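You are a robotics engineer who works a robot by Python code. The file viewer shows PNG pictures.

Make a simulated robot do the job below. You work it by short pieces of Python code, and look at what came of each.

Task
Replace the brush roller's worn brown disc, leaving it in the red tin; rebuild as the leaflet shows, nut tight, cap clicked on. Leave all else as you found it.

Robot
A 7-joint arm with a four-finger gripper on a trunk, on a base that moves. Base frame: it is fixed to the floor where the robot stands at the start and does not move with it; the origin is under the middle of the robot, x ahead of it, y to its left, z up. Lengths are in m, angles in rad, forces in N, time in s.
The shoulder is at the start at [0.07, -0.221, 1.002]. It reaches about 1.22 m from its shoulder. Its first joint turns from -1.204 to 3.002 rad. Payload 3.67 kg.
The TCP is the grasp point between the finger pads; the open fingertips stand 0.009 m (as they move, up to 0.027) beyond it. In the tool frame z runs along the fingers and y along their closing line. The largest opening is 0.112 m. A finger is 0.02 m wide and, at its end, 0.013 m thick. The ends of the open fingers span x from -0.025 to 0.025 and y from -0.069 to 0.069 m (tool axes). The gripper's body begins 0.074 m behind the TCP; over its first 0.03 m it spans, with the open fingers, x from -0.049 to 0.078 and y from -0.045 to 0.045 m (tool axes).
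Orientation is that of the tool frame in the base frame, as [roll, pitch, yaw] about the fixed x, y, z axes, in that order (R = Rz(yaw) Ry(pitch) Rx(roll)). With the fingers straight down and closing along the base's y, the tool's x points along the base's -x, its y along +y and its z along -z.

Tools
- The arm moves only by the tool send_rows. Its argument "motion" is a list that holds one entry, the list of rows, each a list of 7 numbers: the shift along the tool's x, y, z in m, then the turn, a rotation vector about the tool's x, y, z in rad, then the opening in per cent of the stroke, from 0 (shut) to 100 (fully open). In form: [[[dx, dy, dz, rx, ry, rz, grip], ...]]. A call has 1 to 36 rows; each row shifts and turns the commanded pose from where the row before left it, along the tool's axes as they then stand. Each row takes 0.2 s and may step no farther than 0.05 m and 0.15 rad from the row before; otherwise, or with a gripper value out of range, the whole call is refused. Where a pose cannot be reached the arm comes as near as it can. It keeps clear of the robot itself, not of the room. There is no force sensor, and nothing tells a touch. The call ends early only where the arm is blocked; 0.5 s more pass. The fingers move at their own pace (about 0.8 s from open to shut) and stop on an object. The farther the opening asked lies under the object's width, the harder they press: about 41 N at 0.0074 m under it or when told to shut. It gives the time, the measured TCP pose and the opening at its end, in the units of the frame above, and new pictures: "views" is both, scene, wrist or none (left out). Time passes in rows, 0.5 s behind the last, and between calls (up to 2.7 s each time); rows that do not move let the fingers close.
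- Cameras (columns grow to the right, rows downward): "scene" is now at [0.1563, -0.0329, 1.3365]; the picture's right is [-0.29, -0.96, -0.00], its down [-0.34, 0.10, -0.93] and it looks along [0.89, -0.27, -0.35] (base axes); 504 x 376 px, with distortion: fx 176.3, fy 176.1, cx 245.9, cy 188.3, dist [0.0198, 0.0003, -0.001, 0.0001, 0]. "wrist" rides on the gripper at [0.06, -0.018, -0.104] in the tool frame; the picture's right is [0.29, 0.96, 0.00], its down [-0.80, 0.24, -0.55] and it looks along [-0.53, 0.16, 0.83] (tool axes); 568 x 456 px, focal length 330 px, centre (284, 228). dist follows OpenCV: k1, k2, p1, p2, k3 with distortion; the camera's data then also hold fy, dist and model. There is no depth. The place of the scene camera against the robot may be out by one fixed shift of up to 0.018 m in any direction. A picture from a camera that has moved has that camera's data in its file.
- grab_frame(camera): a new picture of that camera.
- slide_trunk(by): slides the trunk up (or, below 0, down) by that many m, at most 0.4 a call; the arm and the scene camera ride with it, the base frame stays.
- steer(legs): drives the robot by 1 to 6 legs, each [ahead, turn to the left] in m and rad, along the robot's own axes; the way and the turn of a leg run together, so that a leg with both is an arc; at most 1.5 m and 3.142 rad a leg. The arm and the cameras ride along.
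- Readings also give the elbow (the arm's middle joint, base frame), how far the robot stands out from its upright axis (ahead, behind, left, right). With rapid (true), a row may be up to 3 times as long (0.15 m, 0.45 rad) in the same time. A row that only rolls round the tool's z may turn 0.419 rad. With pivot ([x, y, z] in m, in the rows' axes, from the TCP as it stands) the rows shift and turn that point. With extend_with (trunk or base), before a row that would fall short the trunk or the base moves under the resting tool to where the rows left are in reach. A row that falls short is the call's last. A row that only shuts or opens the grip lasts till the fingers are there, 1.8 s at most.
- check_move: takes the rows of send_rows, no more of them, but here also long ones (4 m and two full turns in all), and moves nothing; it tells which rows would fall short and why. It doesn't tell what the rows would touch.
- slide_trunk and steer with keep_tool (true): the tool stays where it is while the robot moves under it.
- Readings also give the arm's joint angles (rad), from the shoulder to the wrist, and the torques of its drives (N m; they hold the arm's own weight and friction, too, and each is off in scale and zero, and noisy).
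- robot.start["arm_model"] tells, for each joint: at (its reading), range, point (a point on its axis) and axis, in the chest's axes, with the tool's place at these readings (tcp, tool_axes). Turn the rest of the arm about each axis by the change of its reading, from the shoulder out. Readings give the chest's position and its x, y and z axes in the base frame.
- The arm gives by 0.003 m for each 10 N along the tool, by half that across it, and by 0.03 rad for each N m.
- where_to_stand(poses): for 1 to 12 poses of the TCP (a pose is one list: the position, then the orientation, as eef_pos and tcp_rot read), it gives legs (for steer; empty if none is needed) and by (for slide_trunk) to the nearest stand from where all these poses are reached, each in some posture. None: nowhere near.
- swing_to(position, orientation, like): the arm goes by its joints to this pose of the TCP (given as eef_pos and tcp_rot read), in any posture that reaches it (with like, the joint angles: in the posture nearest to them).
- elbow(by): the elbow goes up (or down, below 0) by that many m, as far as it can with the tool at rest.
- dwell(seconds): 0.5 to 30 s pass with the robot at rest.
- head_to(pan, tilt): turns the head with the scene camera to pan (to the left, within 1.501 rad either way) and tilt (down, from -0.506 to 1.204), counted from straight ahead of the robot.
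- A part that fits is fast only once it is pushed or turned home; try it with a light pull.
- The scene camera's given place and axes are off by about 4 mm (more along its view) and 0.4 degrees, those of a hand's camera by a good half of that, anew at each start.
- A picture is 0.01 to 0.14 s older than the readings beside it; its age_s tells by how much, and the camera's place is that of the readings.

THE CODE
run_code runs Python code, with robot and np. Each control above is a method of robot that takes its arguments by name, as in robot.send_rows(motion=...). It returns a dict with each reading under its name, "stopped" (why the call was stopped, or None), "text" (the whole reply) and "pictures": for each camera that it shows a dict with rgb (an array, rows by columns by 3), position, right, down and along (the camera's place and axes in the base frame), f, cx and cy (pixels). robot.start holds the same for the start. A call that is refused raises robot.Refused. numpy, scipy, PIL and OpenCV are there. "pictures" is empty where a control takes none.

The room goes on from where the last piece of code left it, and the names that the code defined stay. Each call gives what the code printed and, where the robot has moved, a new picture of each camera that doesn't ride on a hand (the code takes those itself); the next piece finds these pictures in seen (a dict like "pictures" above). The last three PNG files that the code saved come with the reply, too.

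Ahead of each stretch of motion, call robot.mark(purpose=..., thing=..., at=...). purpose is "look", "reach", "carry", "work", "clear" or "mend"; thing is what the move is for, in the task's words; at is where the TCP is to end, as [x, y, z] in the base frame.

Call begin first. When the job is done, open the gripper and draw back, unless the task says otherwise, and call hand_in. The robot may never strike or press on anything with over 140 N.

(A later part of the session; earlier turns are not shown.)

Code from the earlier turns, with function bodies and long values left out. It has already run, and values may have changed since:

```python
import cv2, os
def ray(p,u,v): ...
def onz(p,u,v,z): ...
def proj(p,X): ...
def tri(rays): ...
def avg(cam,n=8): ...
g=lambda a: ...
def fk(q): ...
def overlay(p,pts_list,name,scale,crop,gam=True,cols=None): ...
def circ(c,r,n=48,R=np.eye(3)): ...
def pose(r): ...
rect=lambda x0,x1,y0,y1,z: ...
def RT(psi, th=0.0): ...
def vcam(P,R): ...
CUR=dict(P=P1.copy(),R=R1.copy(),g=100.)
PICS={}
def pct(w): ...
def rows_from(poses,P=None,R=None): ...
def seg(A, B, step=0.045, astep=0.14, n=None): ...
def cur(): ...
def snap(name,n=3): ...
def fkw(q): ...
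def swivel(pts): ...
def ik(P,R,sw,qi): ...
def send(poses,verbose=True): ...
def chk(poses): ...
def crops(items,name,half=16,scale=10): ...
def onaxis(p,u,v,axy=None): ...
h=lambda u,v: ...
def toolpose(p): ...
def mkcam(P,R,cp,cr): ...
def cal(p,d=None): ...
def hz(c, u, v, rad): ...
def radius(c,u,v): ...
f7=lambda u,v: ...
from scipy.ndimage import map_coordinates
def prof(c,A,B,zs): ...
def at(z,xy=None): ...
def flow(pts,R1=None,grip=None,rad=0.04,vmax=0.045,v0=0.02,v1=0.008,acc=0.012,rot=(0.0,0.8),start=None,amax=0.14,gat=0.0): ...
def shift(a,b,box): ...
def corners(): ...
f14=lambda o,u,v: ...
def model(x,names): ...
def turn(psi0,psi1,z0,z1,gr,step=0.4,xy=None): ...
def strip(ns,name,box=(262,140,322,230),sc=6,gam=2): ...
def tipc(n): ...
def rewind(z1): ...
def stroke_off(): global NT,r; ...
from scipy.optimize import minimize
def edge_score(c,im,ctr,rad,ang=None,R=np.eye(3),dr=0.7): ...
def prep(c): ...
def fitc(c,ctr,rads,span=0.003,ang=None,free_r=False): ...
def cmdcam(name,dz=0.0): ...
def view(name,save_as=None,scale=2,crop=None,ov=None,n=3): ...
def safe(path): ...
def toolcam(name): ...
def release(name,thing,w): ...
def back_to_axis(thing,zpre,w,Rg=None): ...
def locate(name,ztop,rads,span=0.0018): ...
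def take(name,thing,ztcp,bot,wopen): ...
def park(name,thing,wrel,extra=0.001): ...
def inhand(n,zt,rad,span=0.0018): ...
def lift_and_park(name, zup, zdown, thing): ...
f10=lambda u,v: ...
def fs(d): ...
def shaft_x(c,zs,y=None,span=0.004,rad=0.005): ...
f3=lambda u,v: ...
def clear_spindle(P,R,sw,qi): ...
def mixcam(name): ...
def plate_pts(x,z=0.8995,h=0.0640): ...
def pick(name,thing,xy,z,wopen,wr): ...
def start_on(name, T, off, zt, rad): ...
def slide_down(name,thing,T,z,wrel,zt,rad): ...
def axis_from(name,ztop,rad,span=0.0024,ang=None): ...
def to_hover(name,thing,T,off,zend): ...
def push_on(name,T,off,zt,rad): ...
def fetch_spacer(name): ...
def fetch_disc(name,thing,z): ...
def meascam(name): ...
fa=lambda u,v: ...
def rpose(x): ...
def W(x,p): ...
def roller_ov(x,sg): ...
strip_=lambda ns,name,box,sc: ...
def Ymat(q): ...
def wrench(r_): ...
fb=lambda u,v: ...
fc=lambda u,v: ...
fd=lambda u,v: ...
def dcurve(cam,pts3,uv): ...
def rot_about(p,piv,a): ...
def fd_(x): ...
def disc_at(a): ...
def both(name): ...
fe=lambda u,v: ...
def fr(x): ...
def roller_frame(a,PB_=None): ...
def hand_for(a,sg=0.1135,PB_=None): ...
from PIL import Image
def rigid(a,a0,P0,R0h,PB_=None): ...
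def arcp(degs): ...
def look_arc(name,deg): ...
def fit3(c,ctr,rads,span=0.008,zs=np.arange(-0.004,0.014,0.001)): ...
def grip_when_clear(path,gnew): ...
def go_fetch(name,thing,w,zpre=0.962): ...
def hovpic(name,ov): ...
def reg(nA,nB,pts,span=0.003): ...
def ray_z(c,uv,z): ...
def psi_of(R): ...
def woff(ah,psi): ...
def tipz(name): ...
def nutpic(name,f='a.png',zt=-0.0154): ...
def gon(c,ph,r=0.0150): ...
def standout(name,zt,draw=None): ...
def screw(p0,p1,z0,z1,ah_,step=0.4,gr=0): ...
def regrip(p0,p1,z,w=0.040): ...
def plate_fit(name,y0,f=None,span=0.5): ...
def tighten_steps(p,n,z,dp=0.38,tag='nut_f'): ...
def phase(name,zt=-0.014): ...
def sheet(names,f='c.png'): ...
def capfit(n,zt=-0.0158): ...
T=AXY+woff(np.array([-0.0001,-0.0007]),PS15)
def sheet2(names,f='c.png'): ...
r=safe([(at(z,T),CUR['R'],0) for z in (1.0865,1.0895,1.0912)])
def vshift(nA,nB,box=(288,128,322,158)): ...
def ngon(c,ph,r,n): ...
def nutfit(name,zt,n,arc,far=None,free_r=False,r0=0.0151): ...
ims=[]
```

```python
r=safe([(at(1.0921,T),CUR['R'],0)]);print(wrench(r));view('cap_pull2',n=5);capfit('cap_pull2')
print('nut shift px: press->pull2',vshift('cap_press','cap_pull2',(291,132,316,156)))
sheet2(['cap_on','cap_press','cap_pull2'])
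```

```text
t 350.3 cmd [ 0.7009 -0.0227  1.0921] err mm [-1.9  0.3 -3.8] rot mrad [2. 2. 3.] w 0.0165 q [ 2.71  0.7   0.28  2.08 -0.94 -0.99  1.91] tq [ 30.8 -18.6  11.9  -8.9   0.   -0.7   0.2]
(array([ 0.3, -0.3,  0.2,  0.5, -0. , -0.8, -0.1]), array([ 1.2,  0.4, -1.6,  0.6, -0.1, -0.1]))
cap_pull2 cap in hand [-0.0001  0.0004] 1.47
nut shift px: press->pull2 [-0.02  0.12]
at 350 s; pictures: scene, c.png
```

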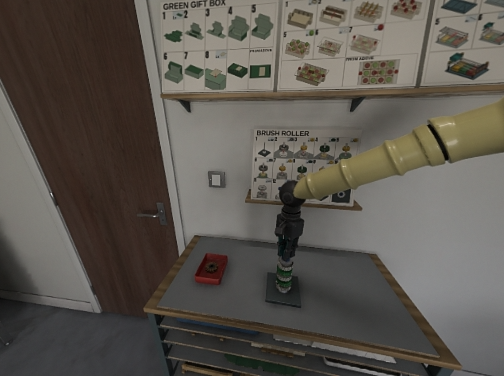

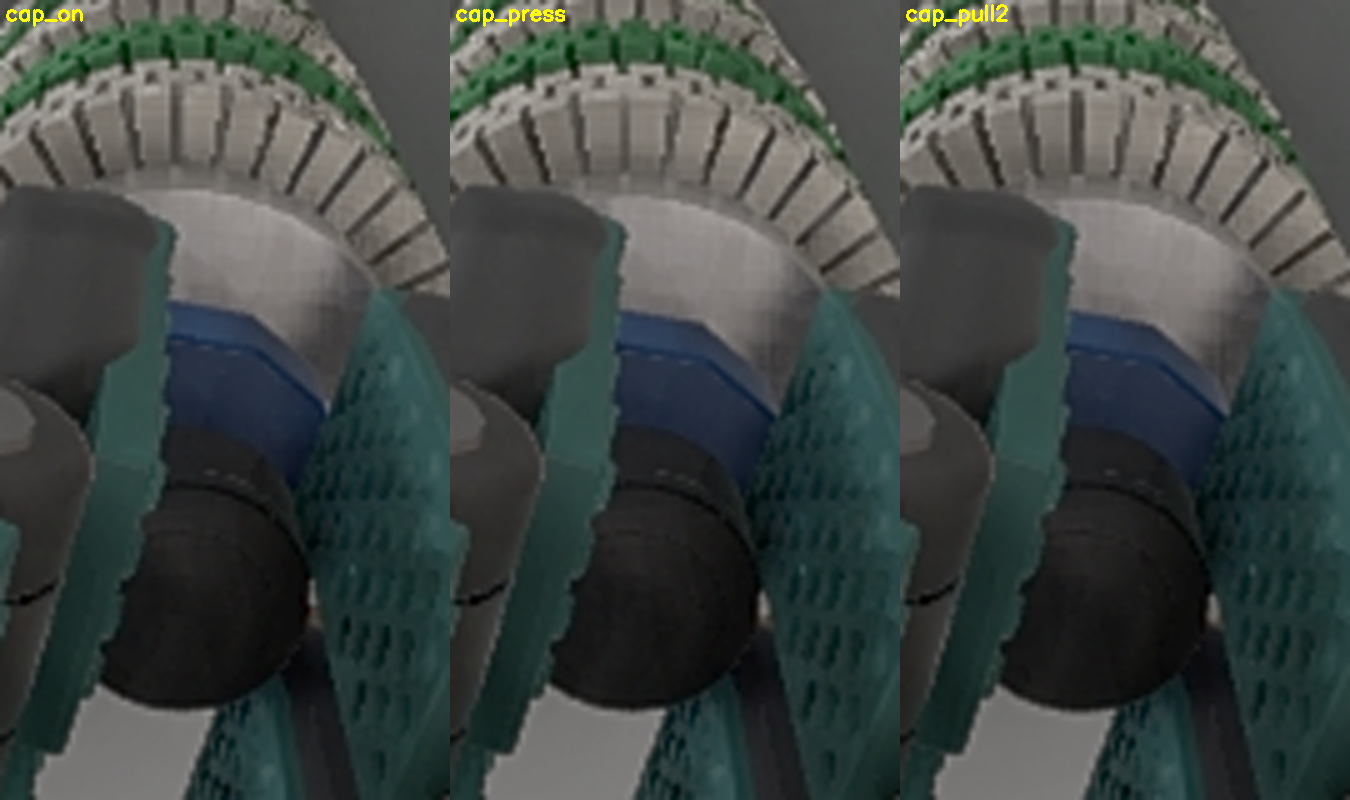

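```python
END=np.array([0.615,-0.13,1.19])
robot.mark(purpose='clear',thing='brush roller',at=END.tolist())
r=send([(at(1.0892,T),CUR['R'],0),(at(1.0892,T),CUR['R'],pct(0.045))]);view('cap_rel2',n=4);capfit('cap_rel2')
assert r['grip_width']>0.04
path=flow([at(1.15,T),END],grip=pct(0.085),rad=0.025,v0=0.012,v1=0.012,gat=0.2)
r=safe(path);view('final','a.png',2,n=4)
sheet2(['cap_pre','cap_rel2'])
S=avg('scene',8);S0=robot.start['pictures']['scene']
Image.fromarray(cv2.resize(g(S['rgb'])[110:376,130:470],None,fx=4,fy=4,interpolation=cv2.INTER_CUBIC)).save('b.png')
```

```text
t 351.1 cmd [ 0.7009 -0.0227  1.0892] err mm [-1.4 -1.  -1.9] rot mrad [ 2. -2.  4.] w 0.0444 q [ 2.71  0.7   0.28  2.09 -0.95 -0.98  1.92] tq [ 29.8 -18.4  11.3 -10.   -0.    0.2   0.3]
cap_rel2 cap in hand [-0.0012  0.0016] 1.64
t 353.5 cmd [ 0.615 -0.13   1.19 ] err mm [-1.9  0.4 -2.5] rot mrad [-0.  2. -2.] w 0.0846 q [ 2.96  1.22  0.51  2.24 -1.11 -1.58  2.08] tq [ 19.8 -29.4  14.2  -8.    0.1  -0.1   0.3]
at 353 s; pictures: scene, a.png, c.png, b.png
```

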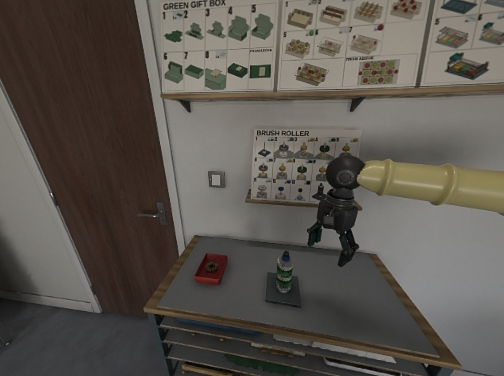

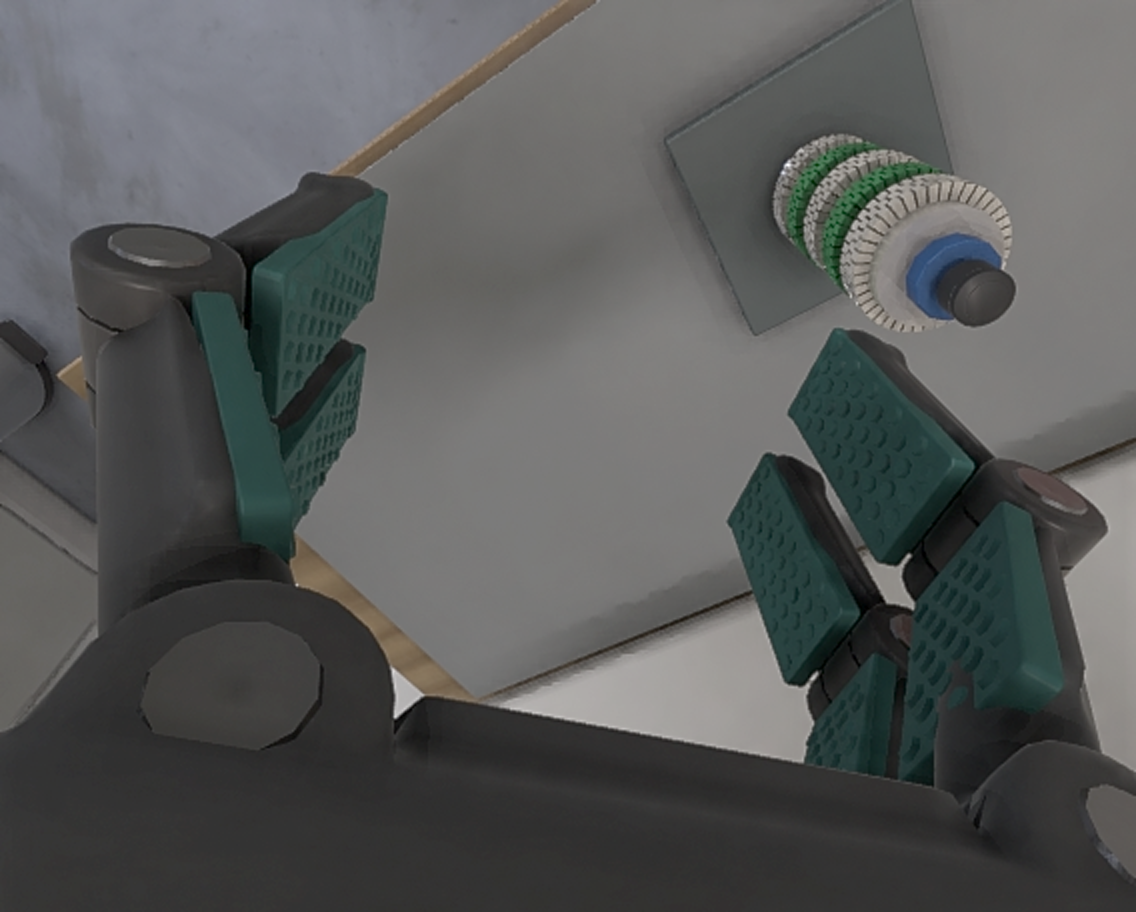

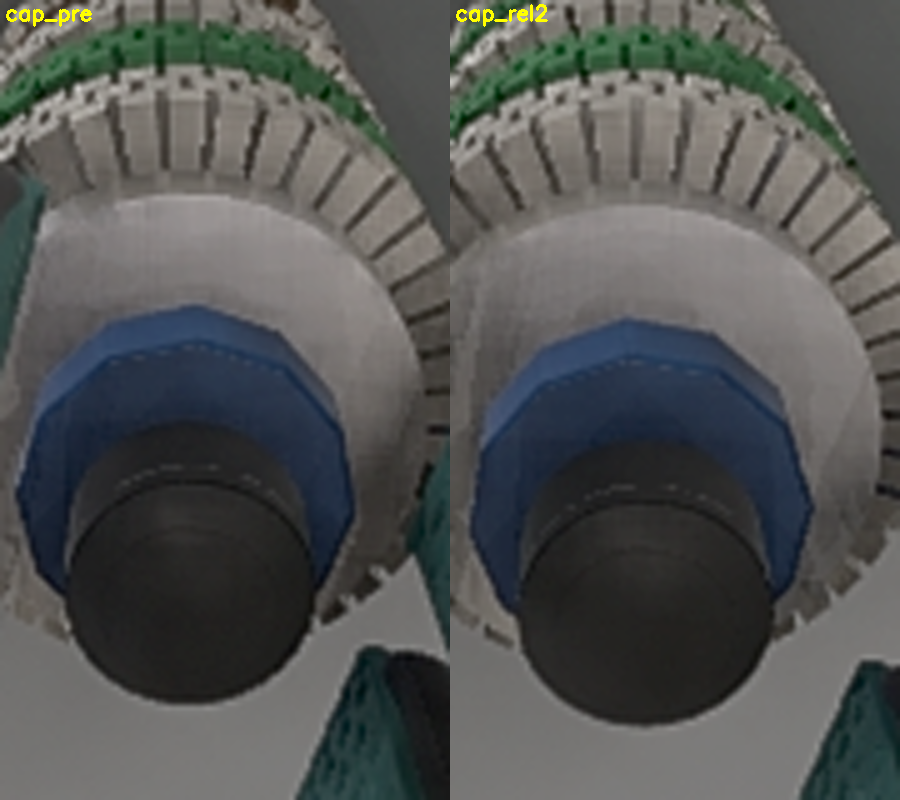

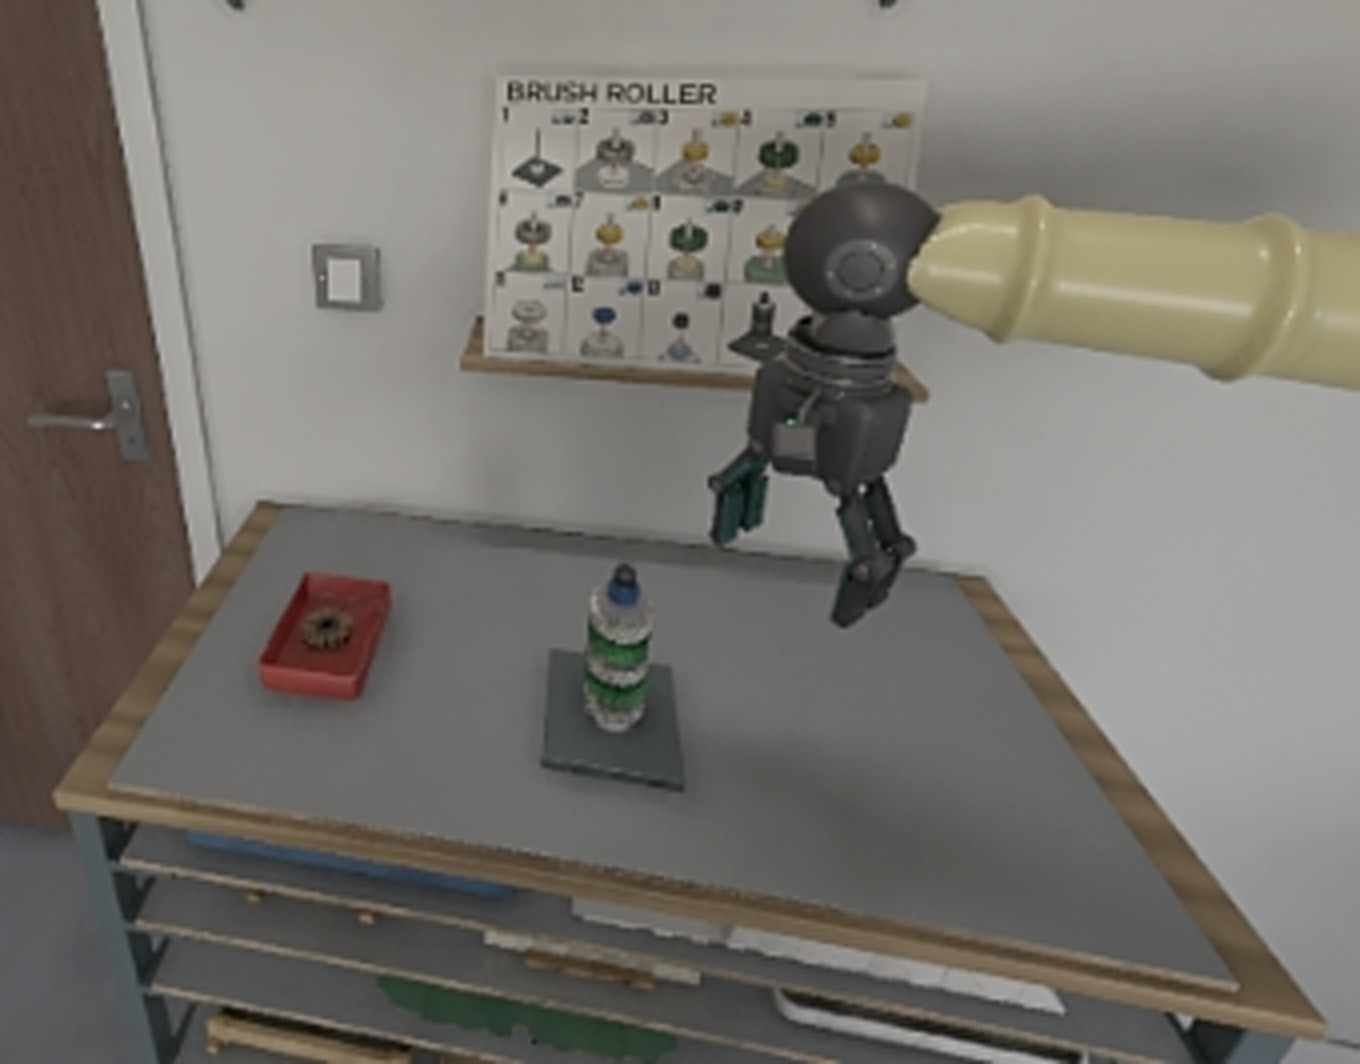

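Request:
hand_in()

```text
Handed in.
```

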